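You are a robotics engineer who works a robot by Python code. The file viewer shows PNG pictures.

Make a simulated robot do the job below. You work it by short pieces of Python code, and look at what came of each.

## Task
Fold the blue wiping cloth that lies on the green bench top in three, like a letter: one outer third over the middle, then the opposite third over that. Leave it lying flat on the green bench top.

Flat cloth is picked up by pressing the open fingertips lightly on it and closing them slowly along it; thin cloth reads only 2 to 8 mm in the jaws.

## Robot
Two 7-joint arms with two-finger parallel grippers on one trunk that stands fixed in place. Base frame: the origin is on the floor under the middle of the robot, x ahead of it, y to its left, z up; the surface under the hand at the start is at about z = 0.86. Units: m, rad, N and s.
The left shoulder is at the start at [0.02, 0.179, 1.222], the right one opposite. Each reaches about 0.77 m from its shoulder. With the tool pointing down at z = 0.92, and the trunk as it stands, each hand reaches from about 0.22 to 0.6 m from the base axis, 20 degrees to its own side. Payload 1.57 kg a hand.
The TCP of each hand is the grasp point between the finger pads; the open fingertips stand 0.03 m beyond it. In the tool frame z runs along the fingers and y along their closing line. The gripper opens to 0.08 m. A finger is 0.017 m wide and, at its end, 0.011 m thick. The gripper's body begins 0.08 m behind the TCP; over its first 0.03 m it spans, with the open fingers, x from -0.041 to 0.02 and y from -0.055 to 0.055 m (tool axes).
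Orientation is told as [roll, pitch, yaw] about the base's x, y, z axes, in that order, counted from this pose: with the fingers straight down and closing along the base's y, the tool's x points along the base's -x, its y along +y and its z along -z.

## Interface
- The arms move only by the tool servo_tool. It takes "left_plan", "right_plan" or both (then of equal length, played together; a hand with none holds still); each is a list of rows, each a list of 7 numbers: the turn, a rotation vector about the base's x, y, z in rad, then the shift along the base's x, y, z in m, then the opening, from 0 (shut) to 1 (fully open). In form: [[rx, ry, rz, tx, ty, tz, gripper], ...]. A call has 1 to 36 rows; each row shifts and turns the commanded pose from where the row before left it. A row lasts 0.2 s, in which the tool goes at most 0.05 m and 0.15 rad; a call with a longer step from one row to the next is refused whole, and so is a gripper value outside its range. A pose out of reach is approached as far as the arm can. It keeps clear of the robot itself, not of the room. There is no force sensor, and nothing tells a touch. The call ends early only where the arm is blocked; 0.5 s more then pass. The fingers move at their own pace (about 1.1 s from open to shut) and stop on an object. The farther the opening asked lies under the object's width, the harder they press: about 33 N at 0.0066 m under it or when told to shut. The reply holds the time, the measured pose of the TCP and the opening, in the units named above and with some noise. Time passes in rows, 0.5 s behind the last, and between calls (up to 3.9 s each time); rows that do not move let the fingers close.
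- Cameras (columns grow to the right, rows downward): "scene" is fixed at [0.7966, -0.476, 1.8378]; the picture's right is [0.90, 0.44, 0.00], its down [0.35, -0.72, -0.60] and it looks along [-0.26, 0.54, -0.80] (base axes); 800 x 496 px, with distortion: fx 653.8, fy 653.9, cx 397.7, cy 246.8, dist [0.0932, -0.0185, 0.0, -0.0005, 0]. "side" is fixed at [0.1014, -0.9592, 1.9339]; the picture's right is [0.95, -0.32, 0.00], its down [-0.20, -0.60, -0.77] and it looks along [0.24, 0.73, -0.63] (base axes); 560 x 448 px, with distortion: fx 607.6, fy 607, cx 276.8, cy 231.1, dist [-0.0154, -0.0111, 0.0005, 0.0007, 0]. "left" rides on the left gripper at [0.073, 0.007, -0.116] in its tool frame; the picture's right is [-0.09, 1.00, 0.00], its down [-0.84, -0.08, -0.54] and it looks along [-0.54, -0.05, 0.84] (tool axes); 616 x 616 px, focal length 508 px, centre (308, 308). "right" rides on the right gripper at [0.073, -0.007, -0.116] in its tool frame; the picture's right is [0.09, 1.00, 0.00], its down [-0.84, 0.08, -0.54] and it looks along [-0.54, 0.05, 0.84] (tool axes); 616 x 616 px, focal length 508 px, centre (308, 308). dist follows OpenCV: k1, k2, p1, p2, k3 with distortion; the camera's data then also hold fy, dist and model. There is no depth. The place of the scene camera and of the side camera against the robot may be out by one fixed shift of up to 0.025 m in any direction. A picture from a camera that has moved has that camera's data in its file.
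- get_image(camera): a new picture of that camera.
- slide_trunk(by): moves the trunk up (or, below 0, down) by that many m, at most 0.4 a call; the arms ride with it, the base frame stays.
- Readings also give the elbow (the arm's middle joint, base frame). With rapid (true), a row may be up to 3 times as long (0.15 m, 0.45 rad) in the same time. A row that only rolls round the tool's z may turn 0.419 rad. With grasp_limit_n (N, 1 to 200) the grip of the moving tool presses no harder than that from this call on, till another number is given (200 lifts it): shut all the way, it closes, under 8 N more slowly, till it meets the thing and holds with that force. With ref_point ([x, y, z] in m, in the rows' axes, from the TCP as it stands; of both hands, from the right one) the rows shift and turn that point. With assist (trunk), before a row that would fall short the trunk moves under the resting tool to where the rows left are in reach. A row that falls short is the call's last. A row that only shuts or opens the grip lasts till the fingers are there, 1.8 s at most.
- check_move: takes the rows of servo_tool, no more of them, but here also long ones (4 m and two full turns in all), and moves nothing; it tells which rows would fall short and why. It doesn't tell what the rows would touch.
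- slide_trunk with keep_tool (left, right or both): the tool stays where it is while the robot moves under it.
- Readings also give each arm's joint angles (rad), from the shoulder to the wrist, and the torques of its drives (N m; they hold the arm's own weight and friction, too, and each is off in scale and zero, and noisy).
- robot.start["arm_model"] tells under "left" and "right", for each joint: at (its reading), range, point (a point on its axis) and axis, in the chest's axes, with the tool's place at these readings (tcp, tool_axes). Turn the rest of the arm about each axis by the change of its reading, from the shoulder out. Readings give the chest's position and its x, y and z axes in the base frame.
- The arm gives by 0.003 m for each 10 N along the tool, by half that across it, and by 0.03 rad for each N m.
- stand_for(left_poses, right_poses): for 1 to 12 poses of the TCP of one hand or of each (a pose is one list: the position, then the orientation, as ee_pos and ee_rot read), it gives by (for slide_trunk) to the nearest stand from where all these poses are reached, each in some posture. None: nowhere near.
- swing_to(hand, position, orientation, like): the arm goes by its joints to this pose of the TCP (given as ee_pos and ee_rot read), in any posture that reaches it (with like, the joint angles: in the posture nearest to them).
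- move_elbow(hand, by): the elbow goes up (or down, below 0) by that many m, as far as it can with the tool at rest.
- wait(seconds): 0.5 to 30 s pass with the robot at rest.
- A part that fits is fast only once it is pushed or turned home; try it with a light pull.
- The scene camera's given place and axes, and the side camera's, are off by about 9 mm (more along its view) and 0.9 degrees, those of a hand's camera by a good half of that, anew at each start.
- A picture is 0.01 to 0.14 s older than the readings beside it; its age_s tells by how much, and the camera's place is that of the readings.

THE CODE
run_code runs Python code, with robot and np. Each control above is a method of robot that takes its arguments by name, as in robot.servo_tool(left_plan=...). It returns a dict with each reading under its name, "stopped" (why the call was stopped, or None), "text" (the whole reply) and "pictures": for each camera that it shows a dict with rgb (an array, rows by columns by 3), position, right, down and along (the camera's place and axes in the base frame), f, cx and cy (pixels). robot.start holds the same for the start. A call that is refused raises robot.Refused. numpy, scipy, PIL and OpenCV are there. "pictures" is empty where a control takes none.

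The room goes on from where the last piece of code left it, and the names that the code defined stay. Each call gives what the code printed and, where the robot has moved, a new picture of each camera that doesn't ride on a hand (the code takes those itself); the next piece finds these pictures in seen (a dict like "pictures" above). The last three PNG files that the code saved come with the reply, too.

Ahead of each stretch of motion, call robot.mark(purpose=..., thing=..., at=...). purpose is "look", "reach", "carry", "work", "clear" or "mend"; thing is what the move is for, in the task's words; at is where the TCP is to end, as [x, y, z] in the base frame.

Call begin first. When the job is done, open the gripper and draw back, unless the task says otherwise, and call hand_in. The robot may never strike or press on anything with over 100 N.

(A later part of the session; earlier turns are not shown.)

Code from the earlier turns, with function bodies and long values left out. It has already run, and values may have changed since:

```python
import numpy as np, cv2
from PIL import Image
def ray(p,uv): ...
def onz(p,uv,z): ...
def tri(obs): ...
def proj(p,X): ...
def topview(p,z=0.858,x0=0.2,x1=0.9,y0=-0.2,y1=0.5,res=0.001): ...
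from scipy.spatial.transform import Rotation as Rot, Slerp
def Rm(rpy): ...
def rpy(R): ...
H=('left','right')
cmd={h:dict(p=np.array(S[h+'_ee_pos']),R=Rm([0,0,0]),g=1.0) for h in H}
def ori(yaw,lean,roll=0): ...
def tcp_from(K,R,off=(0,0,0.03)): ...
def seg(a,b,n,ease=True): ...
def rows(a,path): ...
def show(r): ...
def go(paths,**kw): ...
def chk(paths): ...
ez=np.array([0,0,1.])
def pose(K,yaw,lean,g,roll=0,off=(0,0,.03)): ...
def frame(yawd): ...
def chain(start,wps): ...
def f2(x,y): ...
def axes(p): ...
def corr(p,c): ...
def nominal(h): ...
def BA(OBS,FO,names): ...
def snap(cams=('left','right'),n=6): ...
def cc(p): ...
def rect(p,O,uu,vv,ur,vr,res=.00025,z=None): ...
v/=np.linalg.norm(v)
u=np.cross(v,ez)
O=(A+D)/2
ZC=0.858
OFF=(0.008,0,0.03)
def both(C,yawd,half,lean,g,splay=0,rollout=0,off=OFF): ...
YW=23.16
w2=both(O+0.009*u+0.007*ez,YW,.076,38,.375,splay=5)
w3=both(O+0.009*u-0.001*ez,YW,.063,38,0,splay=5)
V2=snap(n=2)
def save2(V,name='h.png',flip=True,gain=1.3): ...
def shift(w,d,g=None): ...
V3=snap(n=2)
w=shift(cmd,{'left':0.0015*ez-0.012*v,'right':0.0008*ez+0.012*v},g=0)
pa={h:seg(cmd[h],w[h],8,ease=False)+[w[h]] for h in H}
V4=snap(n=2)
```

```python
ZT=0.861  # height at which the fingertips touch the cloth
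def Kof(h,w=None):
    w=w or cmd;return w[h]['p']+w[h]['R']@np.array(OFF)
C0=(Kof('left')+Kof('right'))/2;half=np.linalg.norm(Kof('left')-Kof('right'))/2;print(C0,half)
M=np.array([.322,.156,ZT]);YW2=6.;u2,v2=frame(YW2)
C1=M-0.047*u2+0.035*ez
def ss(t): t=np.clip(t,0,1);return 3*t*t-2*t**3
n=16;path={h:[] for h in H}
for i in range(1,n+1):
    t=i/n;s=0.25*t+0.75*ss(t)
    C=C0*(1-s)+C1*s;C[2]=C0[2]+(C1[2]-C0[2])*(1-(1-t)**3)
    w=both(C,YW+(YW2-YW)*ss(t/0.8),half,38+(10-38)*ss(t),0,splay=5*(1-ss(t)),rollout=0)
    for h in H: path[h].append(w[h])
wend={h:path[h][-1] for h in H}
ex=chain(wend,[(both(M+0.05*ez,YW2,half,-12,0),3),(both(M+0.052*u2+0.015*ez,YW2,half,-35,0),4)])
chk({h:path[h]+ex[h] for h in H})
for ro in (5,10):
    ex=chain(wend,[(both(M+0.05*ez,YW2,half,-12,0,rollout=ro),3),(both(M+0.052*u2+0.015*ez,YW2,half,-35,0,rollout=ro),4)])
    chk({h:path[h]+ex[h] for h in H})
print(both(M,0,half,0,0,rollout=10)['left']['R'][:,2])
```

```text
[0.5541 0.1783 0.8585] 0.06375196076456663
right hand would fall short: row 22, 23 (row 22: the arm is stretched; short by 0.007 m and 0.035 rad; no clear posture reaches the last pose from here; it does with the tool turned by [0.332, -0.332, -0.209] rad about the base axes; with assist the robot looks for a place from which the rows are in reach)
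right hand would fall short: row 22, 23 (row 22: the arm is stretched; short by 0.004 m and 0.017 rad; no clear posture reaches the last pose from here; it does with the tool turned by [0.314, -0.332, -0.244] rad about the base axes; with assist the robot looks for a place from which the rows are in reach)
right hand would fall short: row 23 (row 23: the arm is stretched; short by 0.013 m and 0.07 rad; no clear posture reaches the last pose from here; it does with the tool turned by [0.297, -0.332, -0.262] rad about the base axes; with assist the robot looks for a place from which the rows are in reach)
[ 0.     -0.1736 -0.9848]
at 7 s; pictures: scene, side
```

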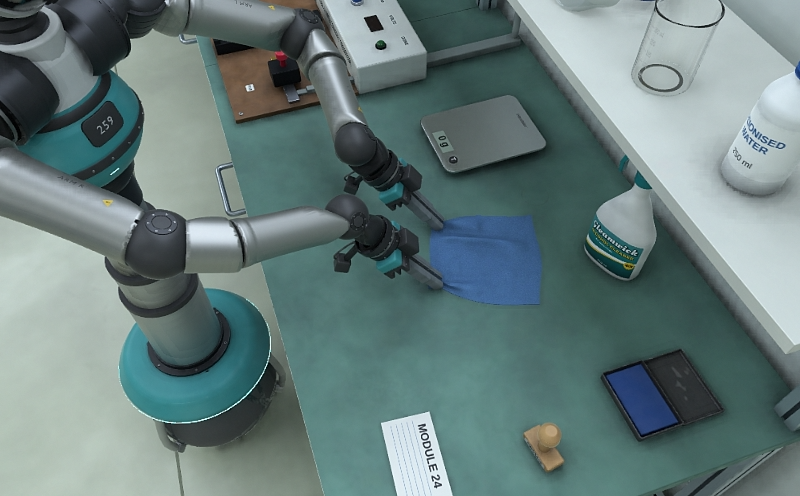

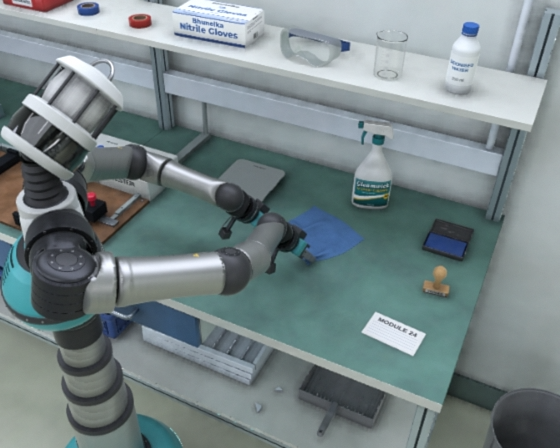

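```python
def dragpath(M,YW2,n=16):
    u2,v2=frame(YW2);C1=M-0.047*u2+0.035*ez
    path={h:[] for h in H}
    for i in range(1,n+1):
        t=i/n;s=0.25*t+0.75*ss(t)
        C=C0*(1-s)+C1*s;C[2]=C0[2]+(C1[2]-C0[2])*(1-(1-t)**3)
        w=both(C,YW+(YW2-YW)*ss(t/0.8),half,38+(10-38)*ss(t),0,splay=5*(1-ss(t)),rollout=3*ss(t))
        for h in H: path[h].append(w[h])
    return path
for Mx,My,yw in((.308,.15,5),(.315,.145,5),(.30,.16,4)):
    M=np.array([Mx,My,ZT]);u2,v2=frame(yw)
    path=dragpath(M,yw,8);wend={h:path[h][-1] for h in H}
    ex=chain(wend,[(both(M+0.05*ez,yw,half,-12,0,rollout=5),3),(both(M+0.052*u2+0.015*ez,yw,half,-35,0,rollout=8),4),
      (both(M+0.125*u2+0.05*ez,yw,.077,-10,.4),2),(both(M+0.125*u2,yw,.077,-12,.4),2),(both(M+0.067*u2+.055*ez,yw,half,15,0),3),(both(M+0.012*u2+.018*ez,yw,half,44,0,splay=5),4)])
    print(M);chk({h:path[h]+ex[h] for h in H})
```

```text
[0.308 0.15  0.861]
left hand would fall short: row 8, 25, 26 (row 8: joint 4 at its end (1 is at the shoulder); short by 0.005 m and 0.0 rad; the last pose is in reach with the trunk moved by 0.05 m; with assist the robot looks for a place from which the rows are in reach)
right hand would fall short: row 15 (row 15: the arm is stretched; short by 0.005 m and 0.017 rad; another posture of the arm reaches the last pose; with assist the robot looks for a place from which the rows are in reach)
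[0.315 0.145 0.861]
left hand would fall short: row 25, 26 (row 25: joint 4 at its end (1 is at the shoulder); short by 0.003 m and 0.017 rad; the last pose is in reach with the trunk moved by 0.05 m; with assist the robot looks for a place from which the rows are in reach)
right hand would fall short: row 15, 16 (row 15: the arm is stretched; short by 0.007 m and 0.035 rad; another posture of the arm reaches the last pose; with assist the robot looks for a place from which the rows are in reach)
[0.3   0.16  0.861]
left hand would fall short: row 8, 25, 26 (row 8: joint 4 at its end (1 is at the shoulder); short by 0.01 m and 0.017 rad; the last pose is in reach with the trunk moved by 0.05 m; with assist the robot looks for a place from which the rows are in reach)
right hand would fall short: row 15 (row 15: the arm is stretched; short by 0.003 m and 0.017 rad; another posture of the arm reaches the last pose; with assist the robot looks for a place from which the rows are in reach)
at 7 s; pictures: scene, side
```

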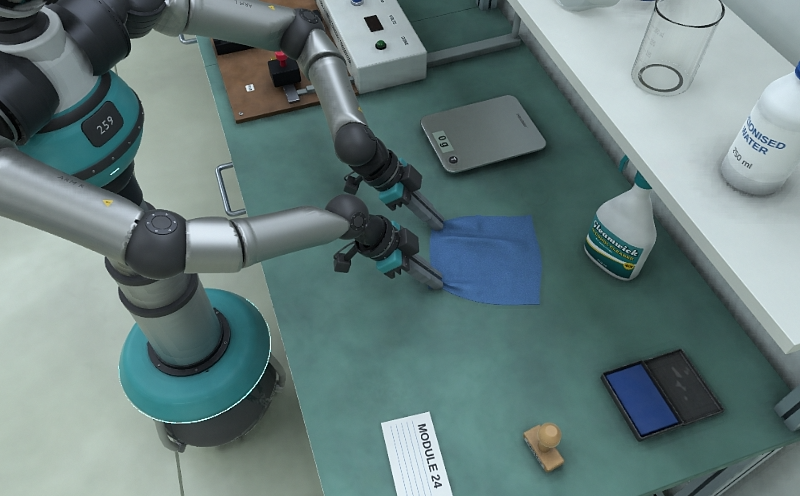

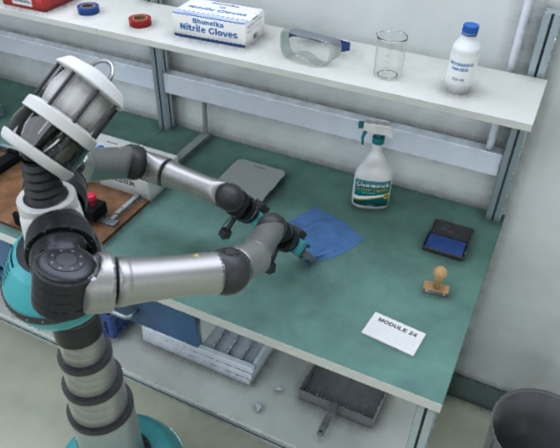

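```python
def dragpath(M,YW2,n=16,le=4):
    u2,v2=frame(YW2);C1=M-0.047*u2+0.035*ez
    path={h:[] for h in H}
    for i in range(1,n+1):
        t=i/n;s=0.25*t+0.75*ss(t)
        C=C0*(1-s)+C1*s;C[2]=C0[2]+(C1[2]-C0[2])*(1-(1-t)**3)
        w=both(C,YW+(YW2-YW)*ss(t/0.8),half,38+(le-38)*ss(t),0,splay=5*(1-ss(t)),rollout=3*ss(t))
        for h in H: path[h].append(w[h])
    return path
M=np.array([.313,.147,ZT]);YW2=5.;u2,v2=frame(YW2)
path=dragpath(M,YW2)
c=chk(path)
if 'every row' in c['text']:
    robot.mark(purpose='carry',thing='blue wiping cloth, drawn into reach',at=[float(x) for x in path['left'][-1]['p']])
    r=go(path)
    V5=snap(('left','right','scene','side'),n=2);save2(V5)
    Image.fromarray(np.hstack([rect(V5[h],M,u2,v2,(-.08,.18),(-.14,.14),res=.0005,z=ZC) for h in('left','right','scene')])).save('t.png')
```

```text
every row is in reach
left pos [0.2681 0.2092 0.9269] err mm [1.7 0.7 0.5] rot err [ 0.0005 -0.0012 -0.0002] open 0.0058
   q [0.78, 1.255, -1.094, 2.424, 1.162, -1.482, 1.203] tau [6.46, 4.9, 4.5, 1.29, 0.08, 0.07, -0.2] elbow [0.1116, 0.4488, 1.1505]
right pos [0.2773 0.0784 0.925 ] err mm [-0.4  0.1 -1.4] rot err [ 0.0014 -0.0081  0.0008] open 0.002
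   q [1.379, 0.166, -1.707, 1.977, -1.897, 1.457, -1.388] tau [6.72, -0.88, 8.33, 1.12, 0.22, 0.13, -0.21] elbow [0.3058, -0.1996, 1.1628]
t 11.0 stopped None chest [0.0013, 0.0004, 1.2215]
at 11 s; pictures: scene, side, h.png, t.png
```

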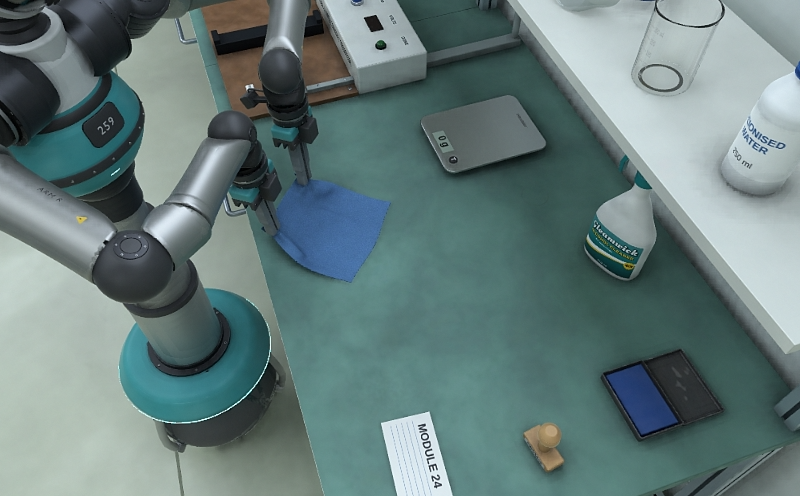

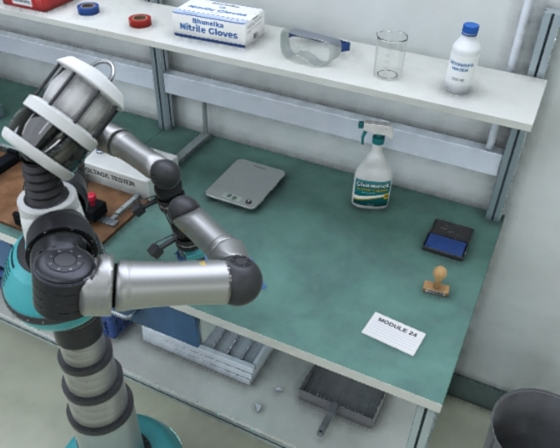

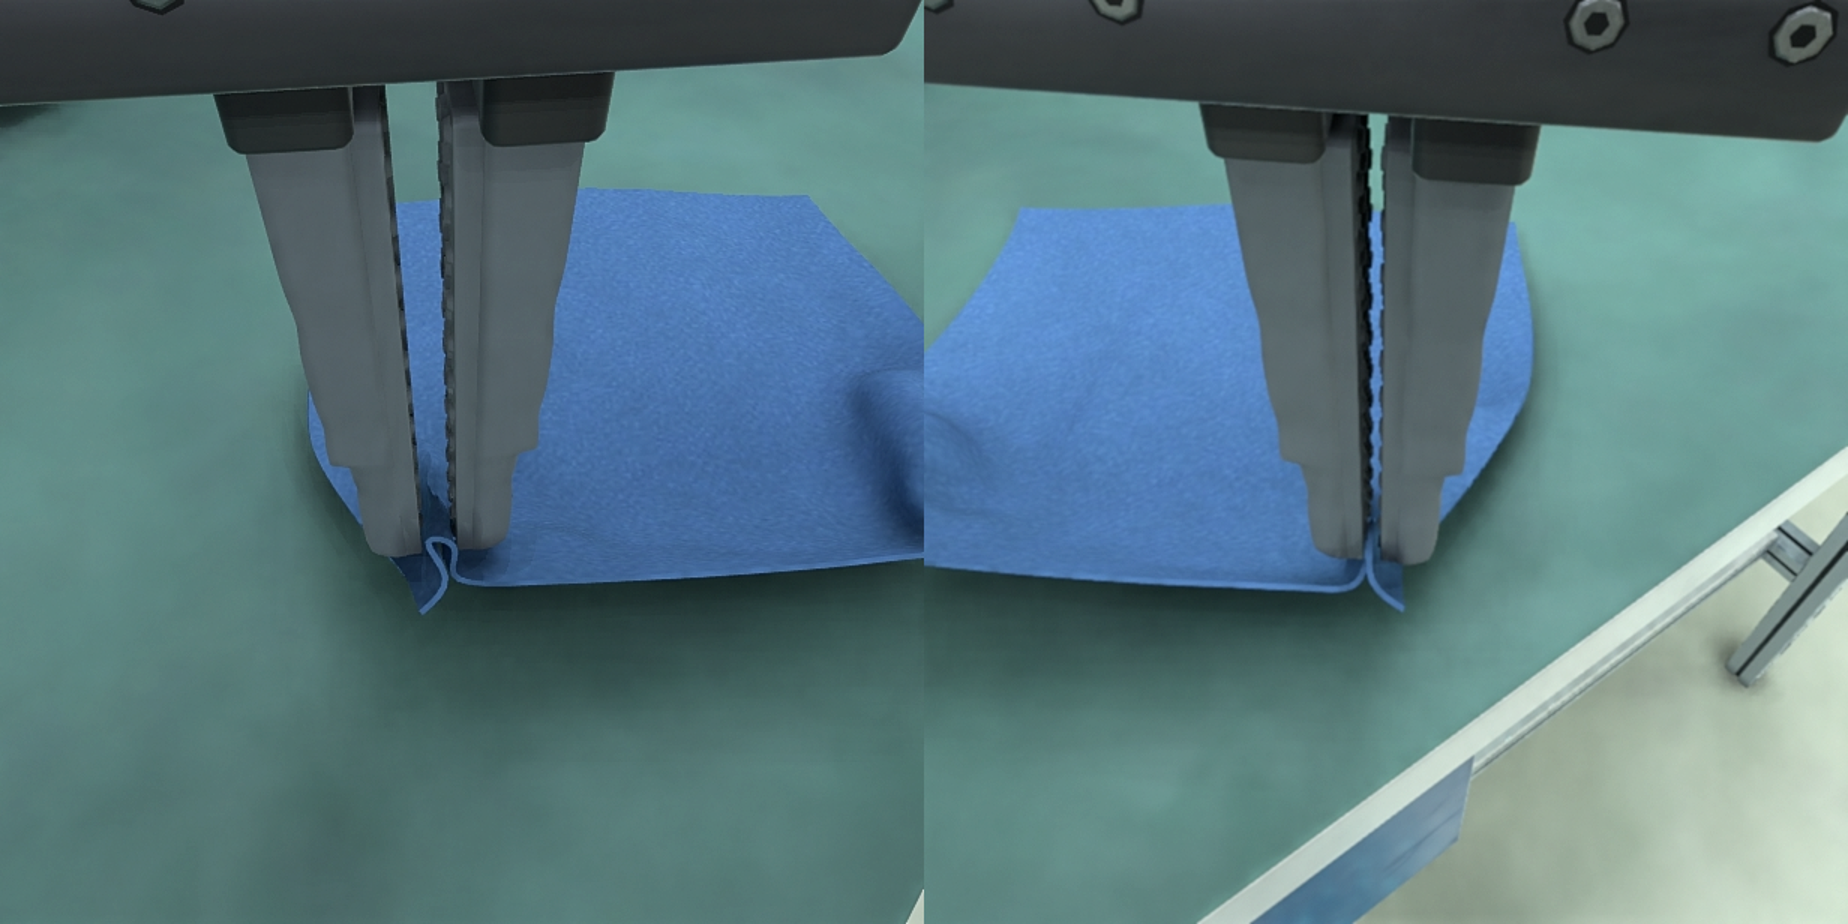

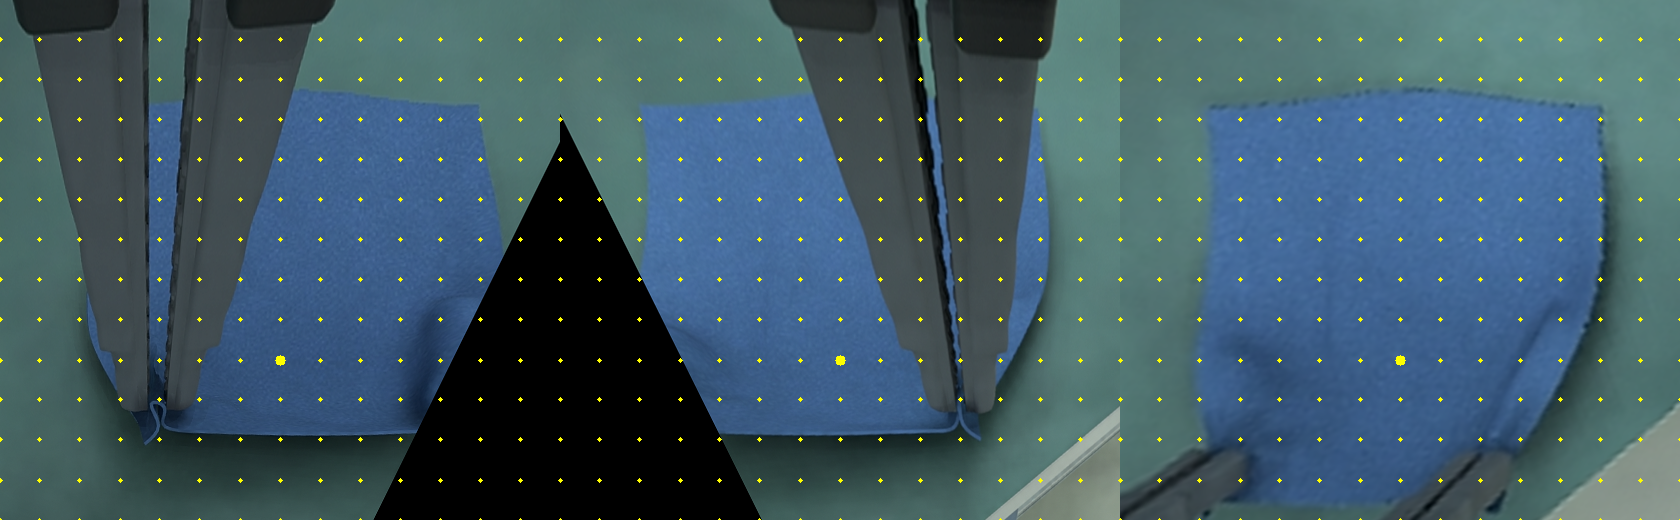

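```python
def arc(M,yw,uc,p0,p1,lean0,lean1,ro0,ro1,half,n,bulge=0.004,sp0=0,sp1=0):
    uu,vv=frame(yw)
    r0,a0=np.hypot(p0[0]-uc,p0[1]),np.arctan2(p0[1],p0[0]-uc)
    r1,a1=np.hypot(p1[0]-uc,p1[1]),np.arctan2(p1[1],p1[0]-uc)
    path={h:[] for h in H}
    for i in range(1,n+1):
        t=i/n;s=.5*t+.5*ss(t)
        rr=r0+(r1-r0)*s+bulge*np.sin(np.pi*s);a=a0+(a1-a0)*s
        w=both(M+(uc+rr*np.cos(a))*uu+rr*np.sin(a)*ez,yw,half,lean0+(lean1-lean0)*s,0,rollout=ro0+(ro1-ro0)*s,splay=sp0+(sp1-sp0)*s)
        for h in H: path[h].append(w[h])
    return path
for le in(-38,-35,-32,-29):
    path=arc(M,YW2,-0.003,(-.047,.035),(.040,.021),4,le,3,7,half,11)
    wend={h:path[h][-1] for h in H}
    ex=chain(wend,[(both(M+.05*u2+.03*ez,YW2,half+.02,le+5,.4,rollout=7),3)])
    c=chk({h:path[h]+ex[h] for h in H})
    if 'every row' in c['text']: break
print(le)
if 'every row' in c['text']:
    robot.mark(purpose='work',thing='fold the near third of the blue wiping cloth over the middle',at=[float(x) for x in path['left'][-1]['p']])
    r=go(path)
    V6=snap(('left','right','scene','side'),n=2);save2(V6)
    Image.fromarray(np.hstack([rect(V6[h],M,u2,v2,(-.08,.18),(-.14,.14),res=.0005,z=ZC) for h in('left','right','scene')])).save('t.png')
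    Image.fromarray(V6['scene']['rgb'][160:300,250:410]).resize((1120,980),Image.BICUBIC).save('s.png')
```

```text
right hand would fall short: row 11 (row 11: the arm is stretched; short by 0.008 m and 0.035 rad; another posture of the arm reaches the last pose; with assist the robot looks for a place from which the rows are in reach)
every row is in reach
-35
left pos [0.3732 0.2196 0.9029] err mm [ 2.7 -0.1  1.1] rot err [ 0.0035 -0.0006 -0.0027] open 0.0058
   q [1.124, 0.7, -1.304, 1.171, 1.695, -1.873, 0.606] tau [12.6, 2.2, 4.96, 0.58, 0.26, -0.38, -0.21] elbow [0.2424, 0.3459, 1.1253]
right pos [0.3815 0.0858 0.902 ] err mm [-0.8  0.4  0.2] rot err [-0.0023 -0.0031  0.0005] open 0.002
   q [1.274, -0.33, -1.576, 0.272, -1.325, 1.789, -2.573] tau [9.29, -1.75, 2.62, 1.0, 0.49, 0.55, -0.19] elbow [0.2737, -0.0577, 1.1407]
t 13.6 stopped None chest [0.0007, -0.0012, 1.2229]
at 14 s; pictures: scene, side, h.png, t.png, s.png
```

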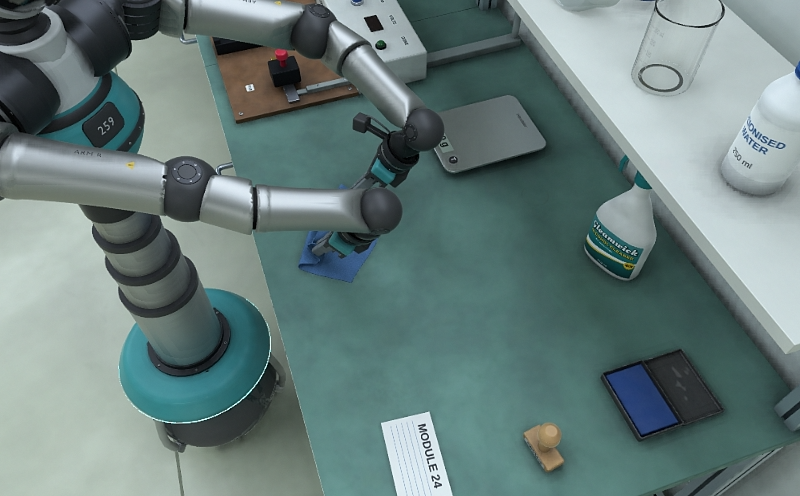

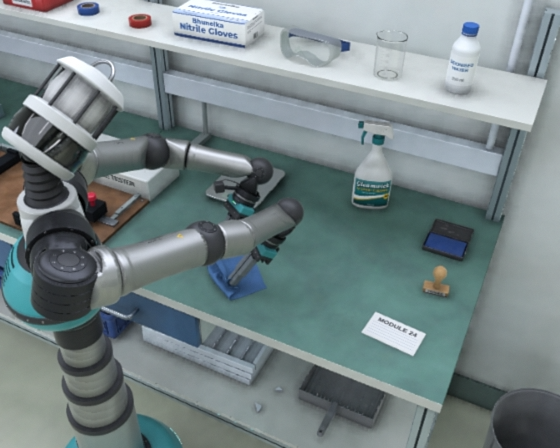

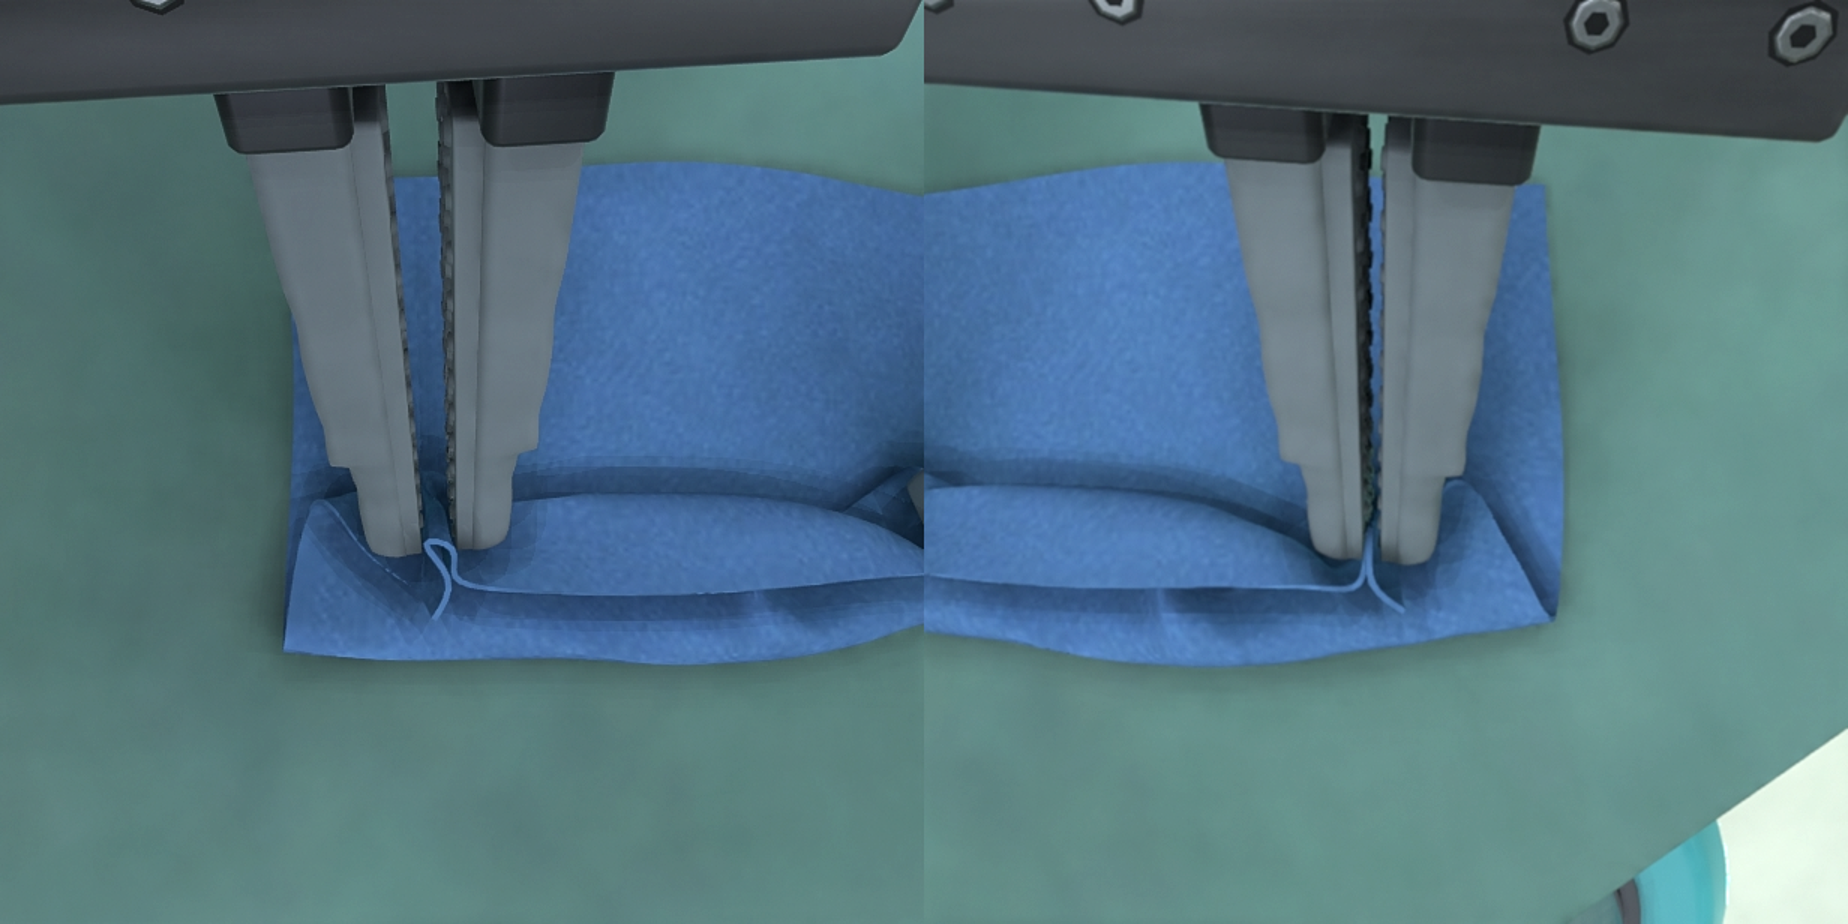

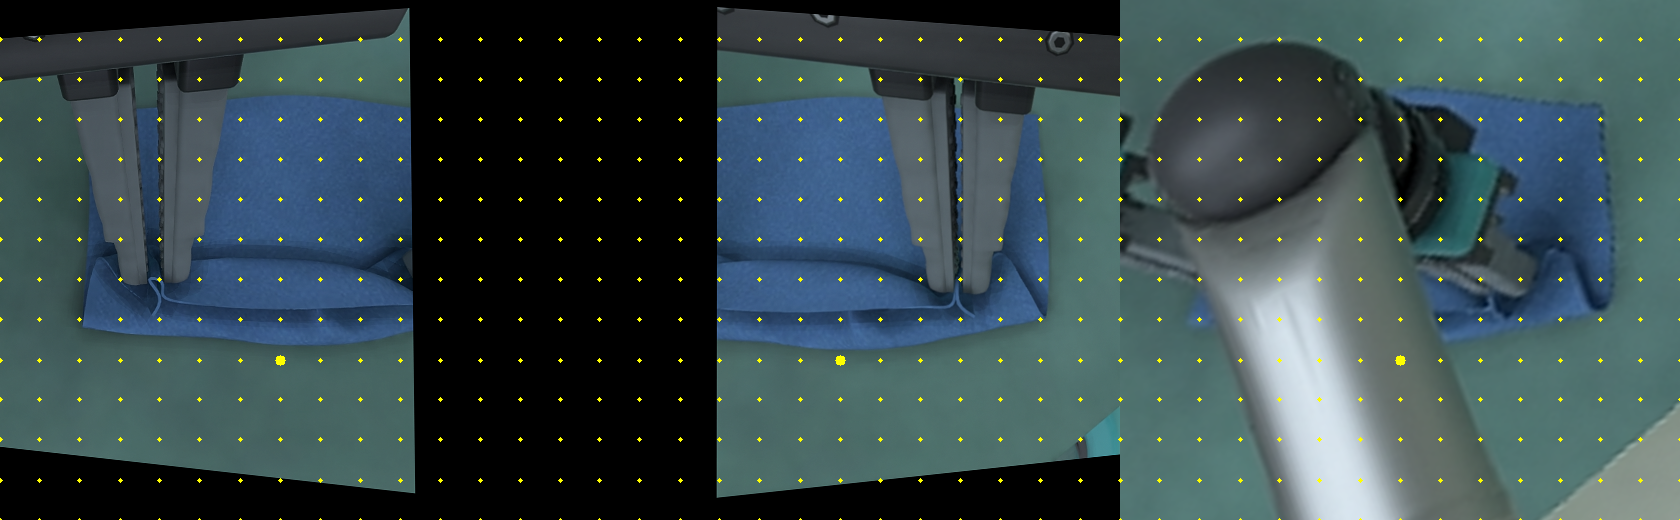

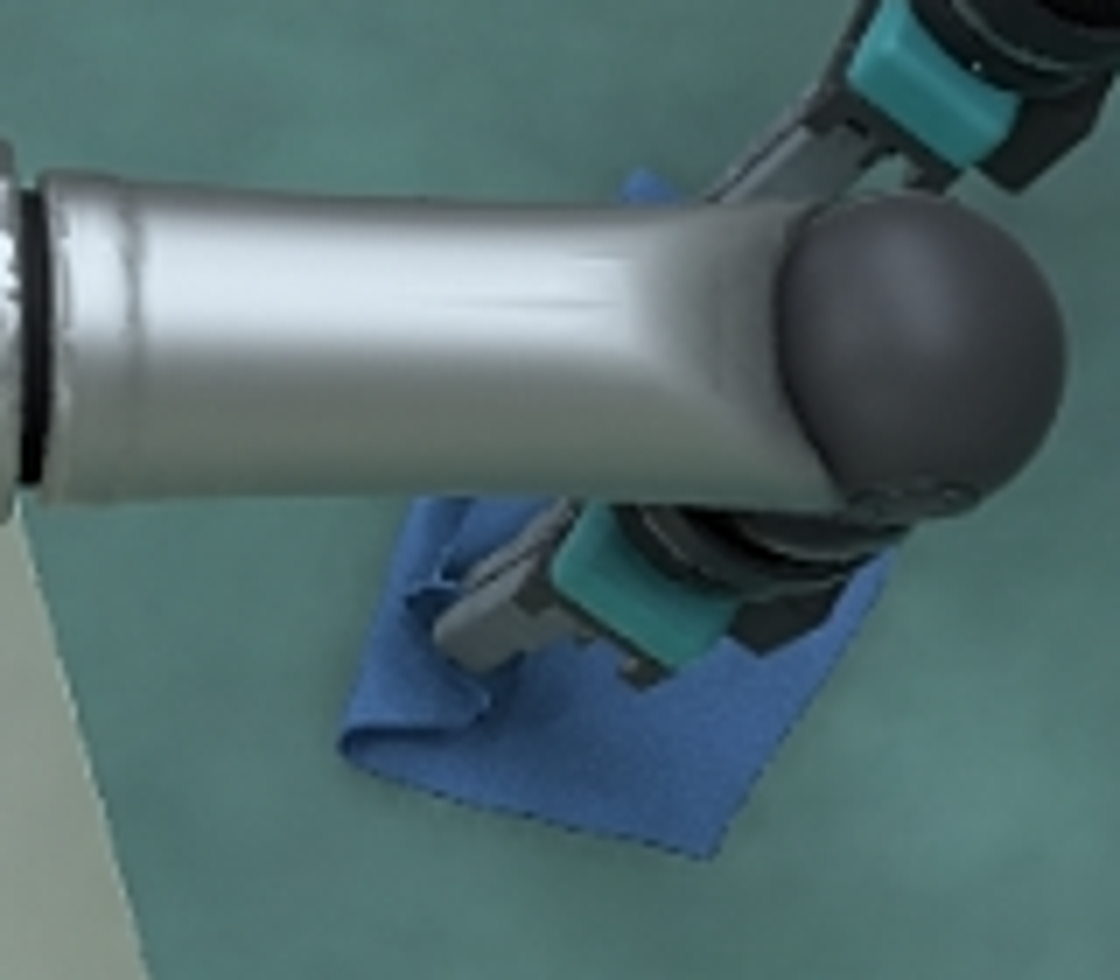

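```python
c38,s38=np.cos(np.radians(38)),np.sin(np.radians(38))
d_t=np.array([-c38,0,s38]);n_t=np.array([-s38,0,-c38]);E_t=np.array([.020,0,.032])
F2=np.stack([u2,v2,ez],1)
def Rpleat(h,rho,psi,out):
    s=1 if h=='left' else -1   # outward = s*v
    rho,psi,out=np.radians([rho,psi,out])
    d=np.array([np.cos(rho),0,-np.sin(rho)]);n0=np.array([np.sin(rho),0,np.cos(rho)])
    n=np.cos(psi)*n0+np.sin(psi)*np.array([0,s,0])
    Q=Rot.from_rotvec([0,0,-s*out]).as_matrix();d=Q@d;n=Q@n
    return F2@np.stack([d,n,np.cross(d,n)],1)@np.stack([d_t,n_t,np.cross(d_t,n_t)],1).T
def loc(x): return F2.T@(x-M)
for h in H: print(h,'E',loc(cmd[h]['p']+cmd[h]['R']@E_t),'K',loc(Kof(h)))
def twistpath(Rf,Epts,n,hf):
    path={}
    for h in H:
        s_=1 if h=='left' else -1
        sl=Slerp([0,1],Rot.from_matrix([cmd[h]['R'],Rf[h]]));E0=loc(cmd[h]['p']+cmd[h]['R']@E_t);k0=loc(Kof(h))[1]
        from scipy.interpolate import PchipInterpolator as PI
        f=PI([0]+[e[0] for e in Epts],[[E0[0],E0[2]]]+[e[1:] for e in Epts]);path[h]=[]
        for i in range(1,n+1):
            t=i/n;R=sl(t).as_matrix();e=f(t)
            p=M+e[0]*u2+e[1]*ez-R@E_t
            p=p+v2*((k0*(1-t)+s_*hf*t)-loc(p+R@np.array(OFF))[1])
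            path[h].append(dict(p=p,R=R,g=0))
    return path
for par in((145,110,15),(135,105,15),(125,95,15),(150,120,25)):
    Rf={h:Rpleat(h,*par) for h in H}
    print(par)
    for h in H: print(' ',h,'angle',np.degrees(Rot.from_matrix(Rf[h]@cmd[h]['R'].T).magnitude()),'x',F2.T@Rf[h][:,0],'y',F2.T@Rf[h][:,1],'z',F2.T@Rf[h][:,2],'d',F2.T@Rf[h]@d_t)
    path=twistpath(Rf,[(.45,.018,.045),(1,.054,.02)],16,.066)
    chk(path)
```

```text
left E [0.029  0.0635 0.0263] K [0.04   0.0638 0.021 ]
right E [ 0.029  -0.0635  0.0263] K [ 0.04   -0.0638  0.021 ]
(145, 110, 15)
  left angle 110.57528870748561 x [ 0.5904 -0.7571  0.2795] y [-0.6091 -0.1909  0.7698] z [-0.5295 -0.6247 -0.5739] d [-0.7912  0.212  -0.5736]
  right angle 110.57528870748561 x [0.5904 0.7571 0.2795] y [ 0.6091 -0.1909 -0.7698] z [-0.5295  0.6247 -0.5739] d [-0.7912 -0.212  -0.5736]
every row is in reach
(135, 105, 15)
  left angle 101.98116050811919 x [ 0.4931 -0.7478  0.4445] y [-0.7267 -0.0732  0.683 ] z [-0.4782 -0.6599 -0.5796] d [-0.683   0.183  -0.7071]
  right angle 101.98116050811917 x [0.4931 0.7478 0.4445] y [ 0.7267 -0.0732 -0.683 ] z [-0.4782  0.6599 -0.5796] d [-0.683  -0.183  -0.7071]
every row is in reach
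(125, 95, 15)
  left angle 89.42851941805758 x [ 0.3203 -0.7208  0.6147] y [-0.8108  0.127   0.5714] z [-0.4899 -0.6814 -0.5437] d [-0.554   0.1485 -0.8192]
  right angle 89.42851941805759 x [0.3203 0.7208 0.6147] y [ 0.8108  0.127  -0.5714] z [-0.4899  0.6814 -0.5437] d [-0.554  -0.1485 -0.8192]
every row is in reach
(150, 120, 25)
  left angle 111.73546018779427 x [ 0.5327 -0.8367  0.1274] y [-0.6038 -0.2702  0.75  ] z [-0.5931 -0.4764 -0.649 ] d [-0.7849  0.366  -0.5   ]
  right angle 111.73546018779426 x [0.5327 0.8367 0.1274] y [ 0.6038 -0.2702 -0.75  ] z [-0.5931  0.4764 -0.649 ] d [-0.7849 -0.366  -0.5   ]
every row is in reach
at 14 s; pictures: scene, side
```

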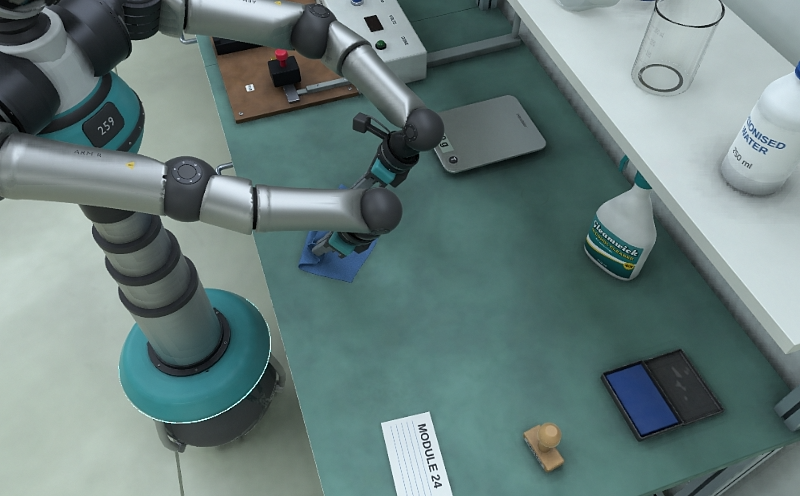

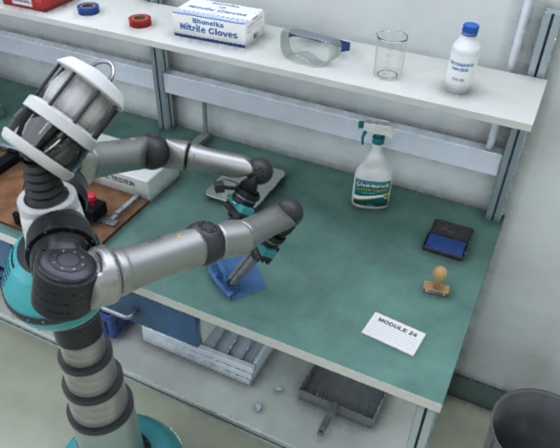

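```python
Rf={h:Rpleat(h,140,105,15) for h in H}
tp=twistpath(Rf,[(.5,.020,.046),(1,.054,.02)],16,.066)
def look(name=None,ur=(-.06,.16)):
    V=snap(('left','right','scene','side'),n=2);save2(V)
    Image.fromarray(np.hstack([rect(V[h],M,u2,v2,ur,(-.14,.14),res=.0005,z=ZC) for h in('left','right','scene')])).save('t.png')
    a=cv2.resize(V['scene']['rgb'][160:300,250:410],None,fx=6,fy=6,interpolation=cv2.INTER_CUBIC)
    b=cv2.resize(V['side']['rgb'][225:330,170:290],None,fx=8,fy=8,interpolation=cv2.INTER_CUBIC)
    Image.fromarray(np.hstack([a,b])).save('s.png');return V
robot.mark(purpose='work',thing='lay the first third of the blue wiping cloth straight',at=[float(x) for x in tp['left'][-1]['p']])
r=go({h:tp[h][:9] for h in H})
V7=look()
```

```text
left pos [0.3653 0.2251 0.9105] err mm [13.8 -8.6 -2.2] rot err [-0.2208 -0.3182 -0.557 ] open 0.0021
   q [1.155, 0.7, -1.377, 1.066, 1.836, -1.897, 0.857] tau [12.54, 1.89, 4.49, 0.44, 0.29, -0.33, -0.19] elbow [0.2425, 0.344, 1.1303]
right pos [0.3753 0.0808 0.9089] err mm [ 9.3 12.5 -3.8] rot err [ 0.3193 -0.3259  0.6505] open 0.002
   q [1.278, -0.325, -1.655, 0.223, -1.175, 1.822, -2.398] tau [9.01, -1.29, 2.73, 0.39, 0.38, 0.78, -0.19] elbow [0.2748, -0.0572, 1.1422]
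t 15.0 stopped None chest [-0.0002, -0.0007, 1.2234]
at 15 s; pictures: scene, side, h.png, t.png, s.png
```

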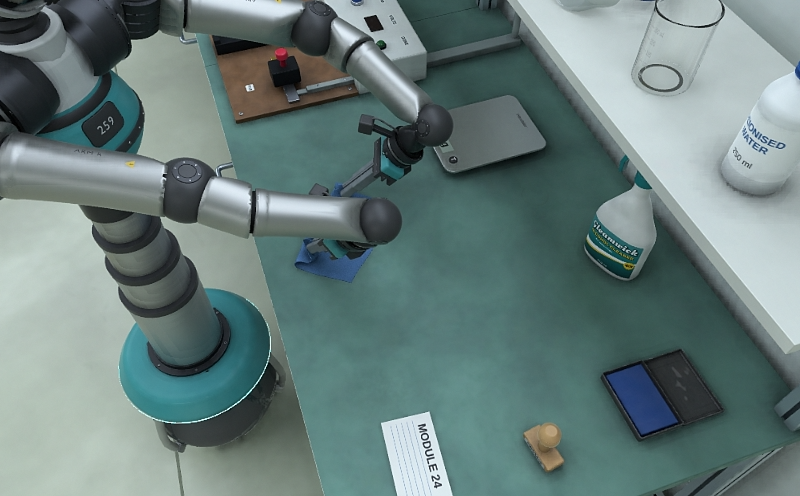

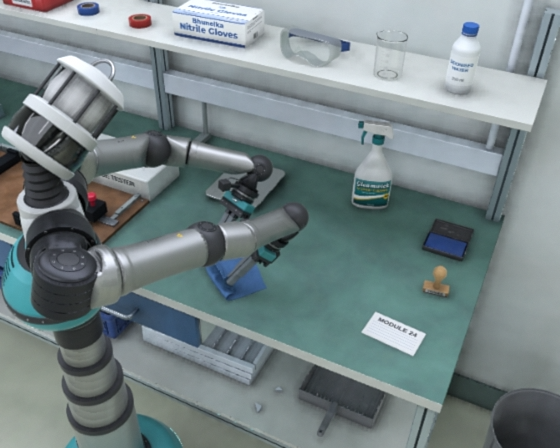

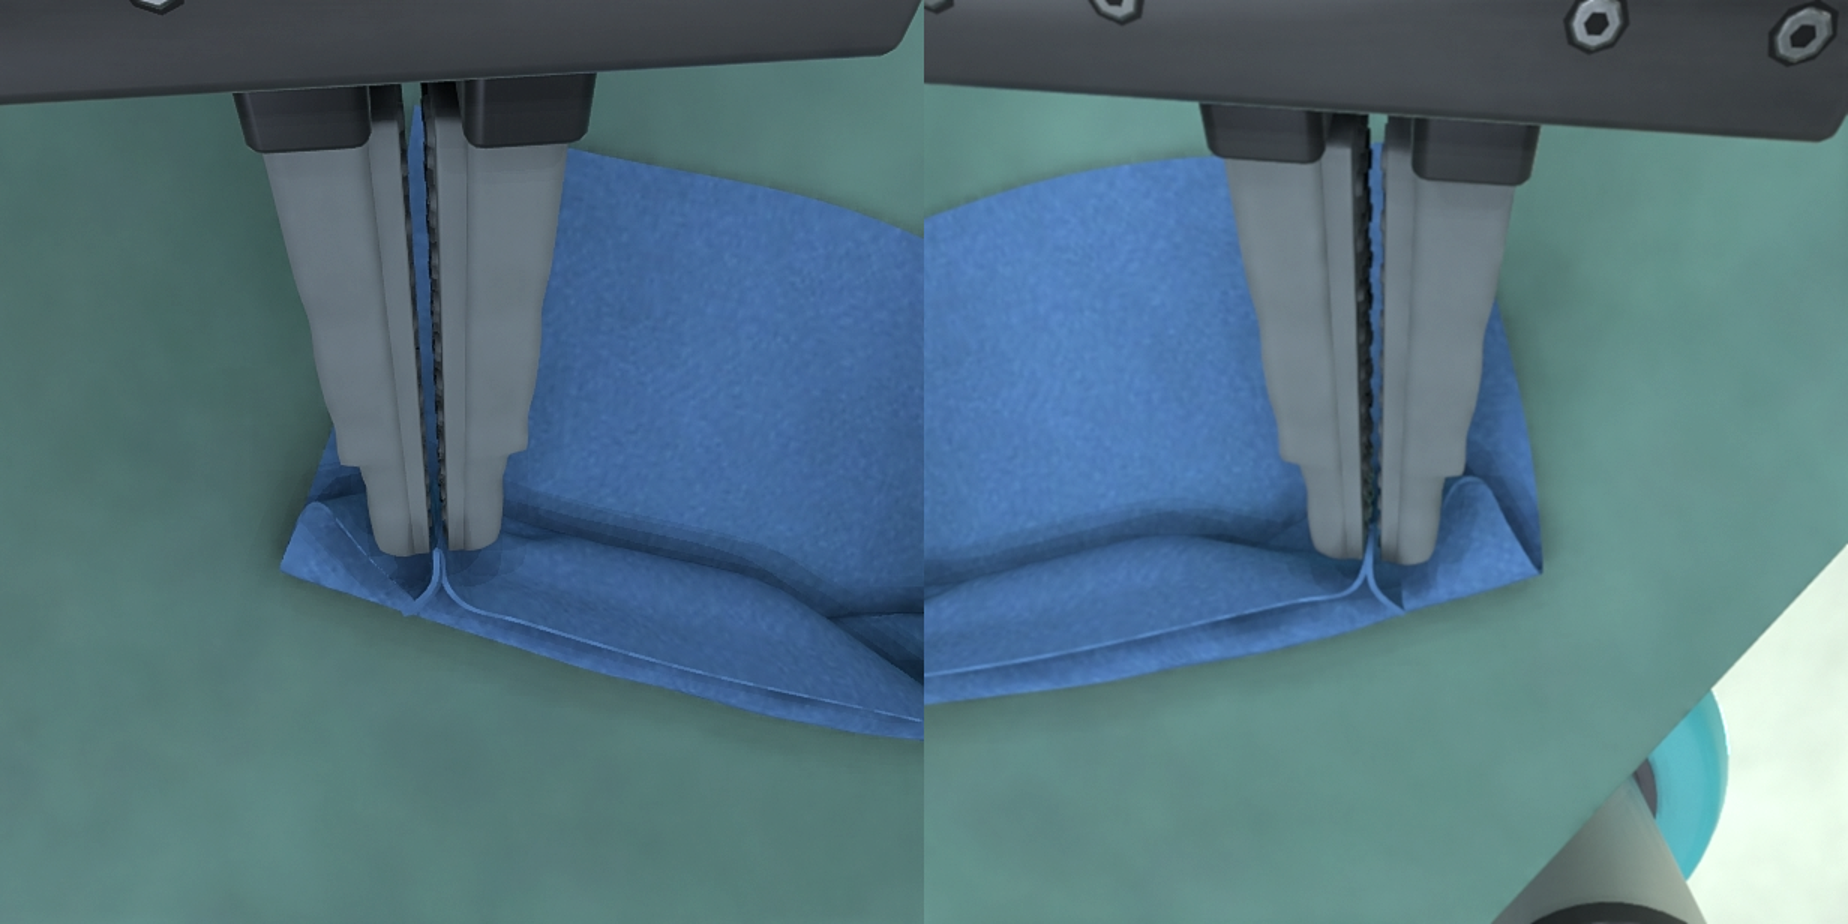

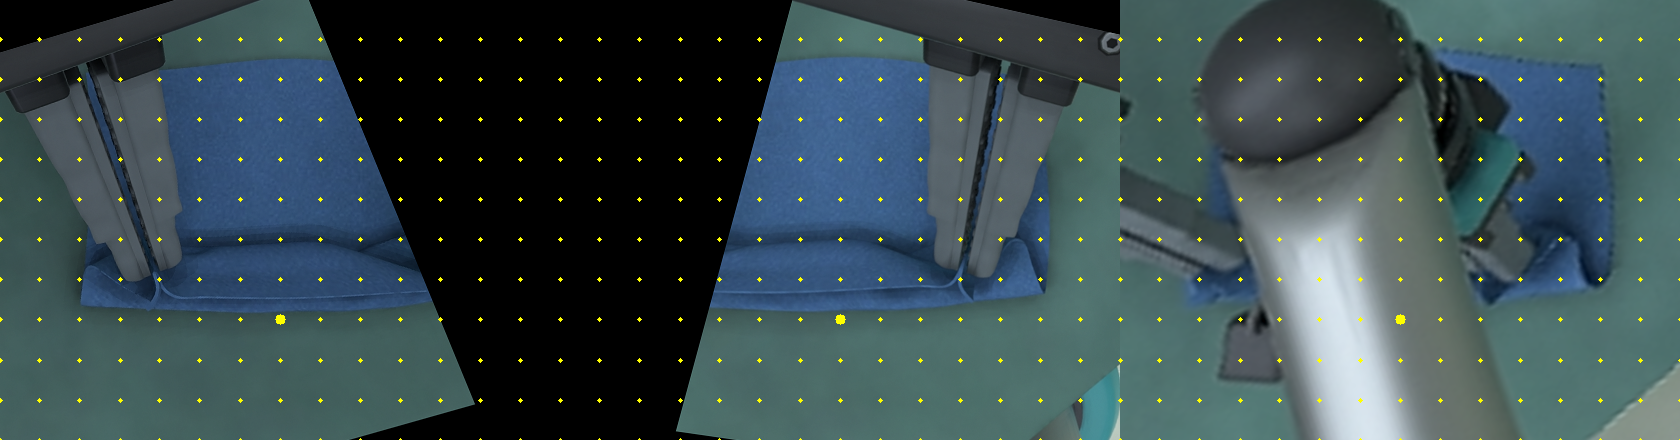

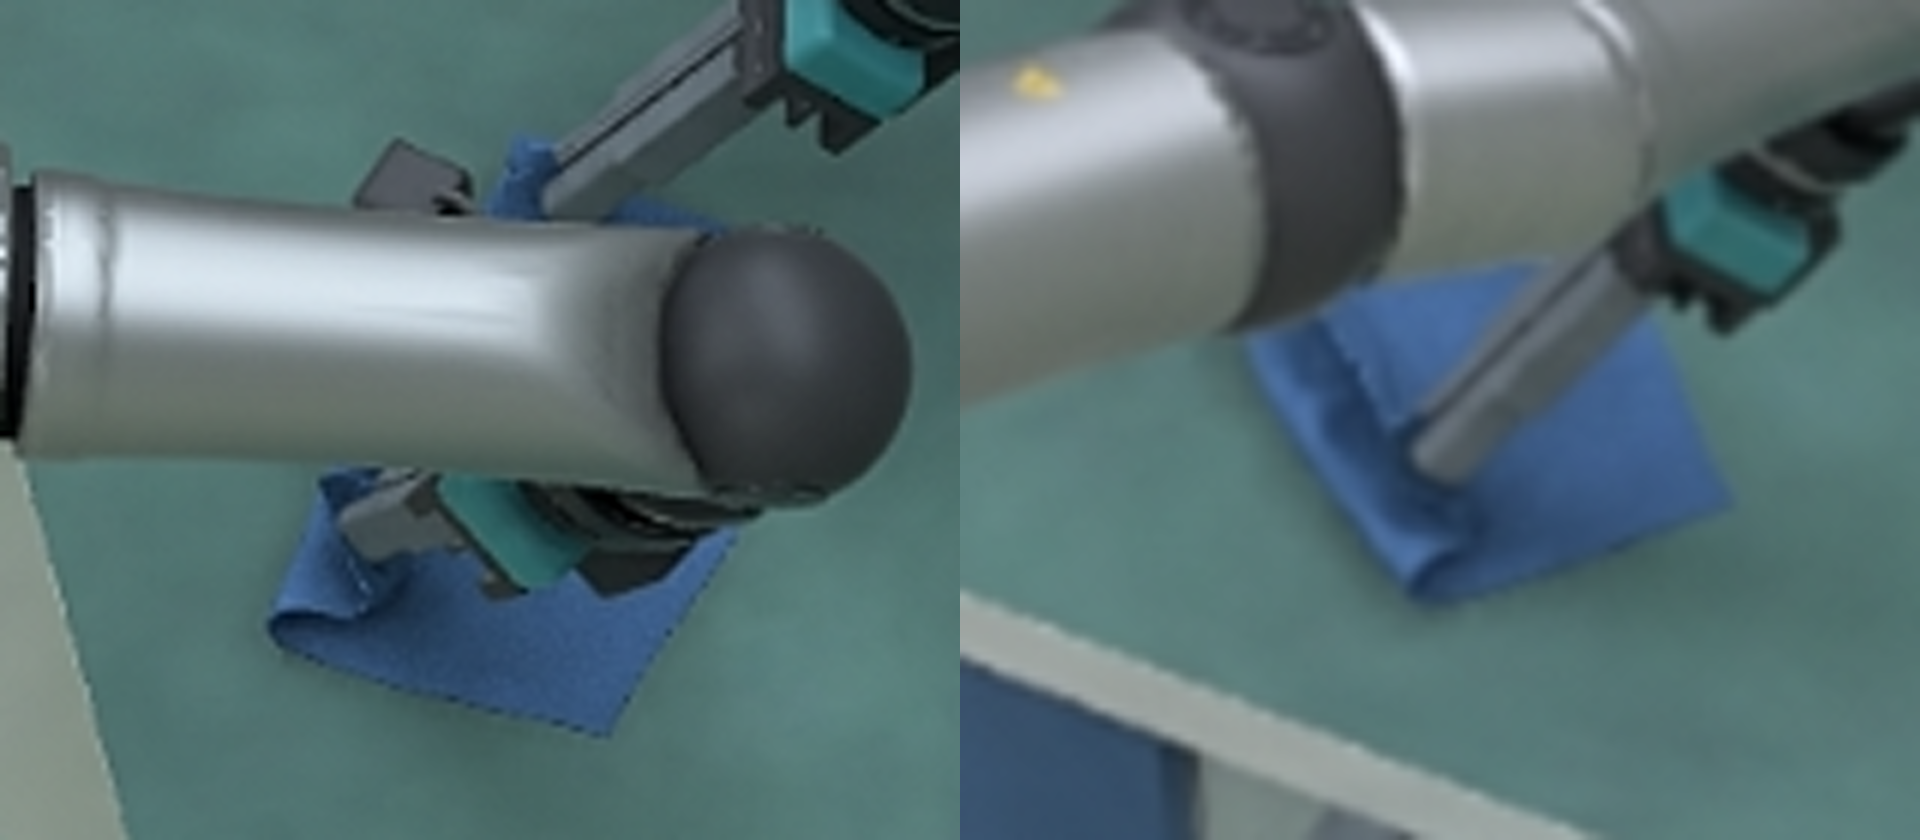

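```python
print(r['text'])
for h in H:
    Rr=Rm(r[h+'_ee_rot']);pr=np.array(r[h+'_ee_pos'])
    for i in range(5): print(h,i,np.round((pr-tp[h][i]['p'])*1000,1),Rot.from_matrix(Rr@tp[h][i]['R'].T).as_rotvec())
```

```text
time_s: 15.0
left_ee_pos: [0.3653, 0.2251, 0.9105]
left_ee_rot: [0.072, 0.736, 0.496]
left_opening: 0.0021
left_joint angles: [1.155, 0.7, -1.377, 1.066, 1.836, -1.897, 0.857]
left_joint torques: [12.54, 1.89, 4.49, 0.44, 0.29, -0.33, -0.19]
left_elbow: [0.2425, 0.344, 1.1303]
right_ee_pos: [0.3753, 0.0808, 0.9089]
right_ee_rot: [0.006, 0.699, -0.177]
right_opening: 0.002
right_joint angles: [1.278, -0.325, -1.655, 0.223, -1.175, 1.822, -2.398]
right_joint torques: [9.01, -1.29, 2.73, 0.39, 0.38, 0.78, -0.19]
right_elbow: [0.2748, -0.0572, 1.1422]
right hand out of reach, approached as far as the arm can: row 3 (row 3: the arm is stretched; short by 0.002 m and 0.122 rad)
left joints allow a turn about the tool's z of: [3.84, -2.094]
right joints allow a turn about the tool's z of: [5.411, -0.698]
trunk travel left (down, up): [-0.275, 0.295]
chest position: [-0.0002, -0.0007, 1.2234]
chest axes: [[1.0, 0.0, -0.0001], [0.0, 1.0, 0.0001], [0.0001, -0.0001, 1.0]]
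left 0 [-2.3  4.1  5.3] [0.0731 0.1101 0.1925]
left 1 [0.2 2.6 2.6] [0.0364 0.0565 0.0989]
left 2 [2.4 1.1 0.4] [-0.0004  0.003   0.0052]
left 3 [ 4.4 -0.6 -1.2] [-0.0371 -0.0505 -0.0885]
left 4 [ 6.3 -2.2 -2.2] [-0.0739 -0.1041 -0.1822]
right 0 [-4.3 -2.8  3.7] [-0.0429  0.0457 -0.0994]
right 1 [-2.1 -0.9  1. ] [ 0.0024 -0.0007 -0.0057]
right 2 [-0.2  1.  -1.2] [ 0.0477 -0.0472  0.088 ]
right 3 [ 1.5  2.9 -2.8] [ 0.093  -0.0937  0.1818]
right 4 [ 3.1  4.9 -3.8] [ 0.1383 -0.1401  0.2755]
at 15 s; pictures: none, as the robot has not moved
```

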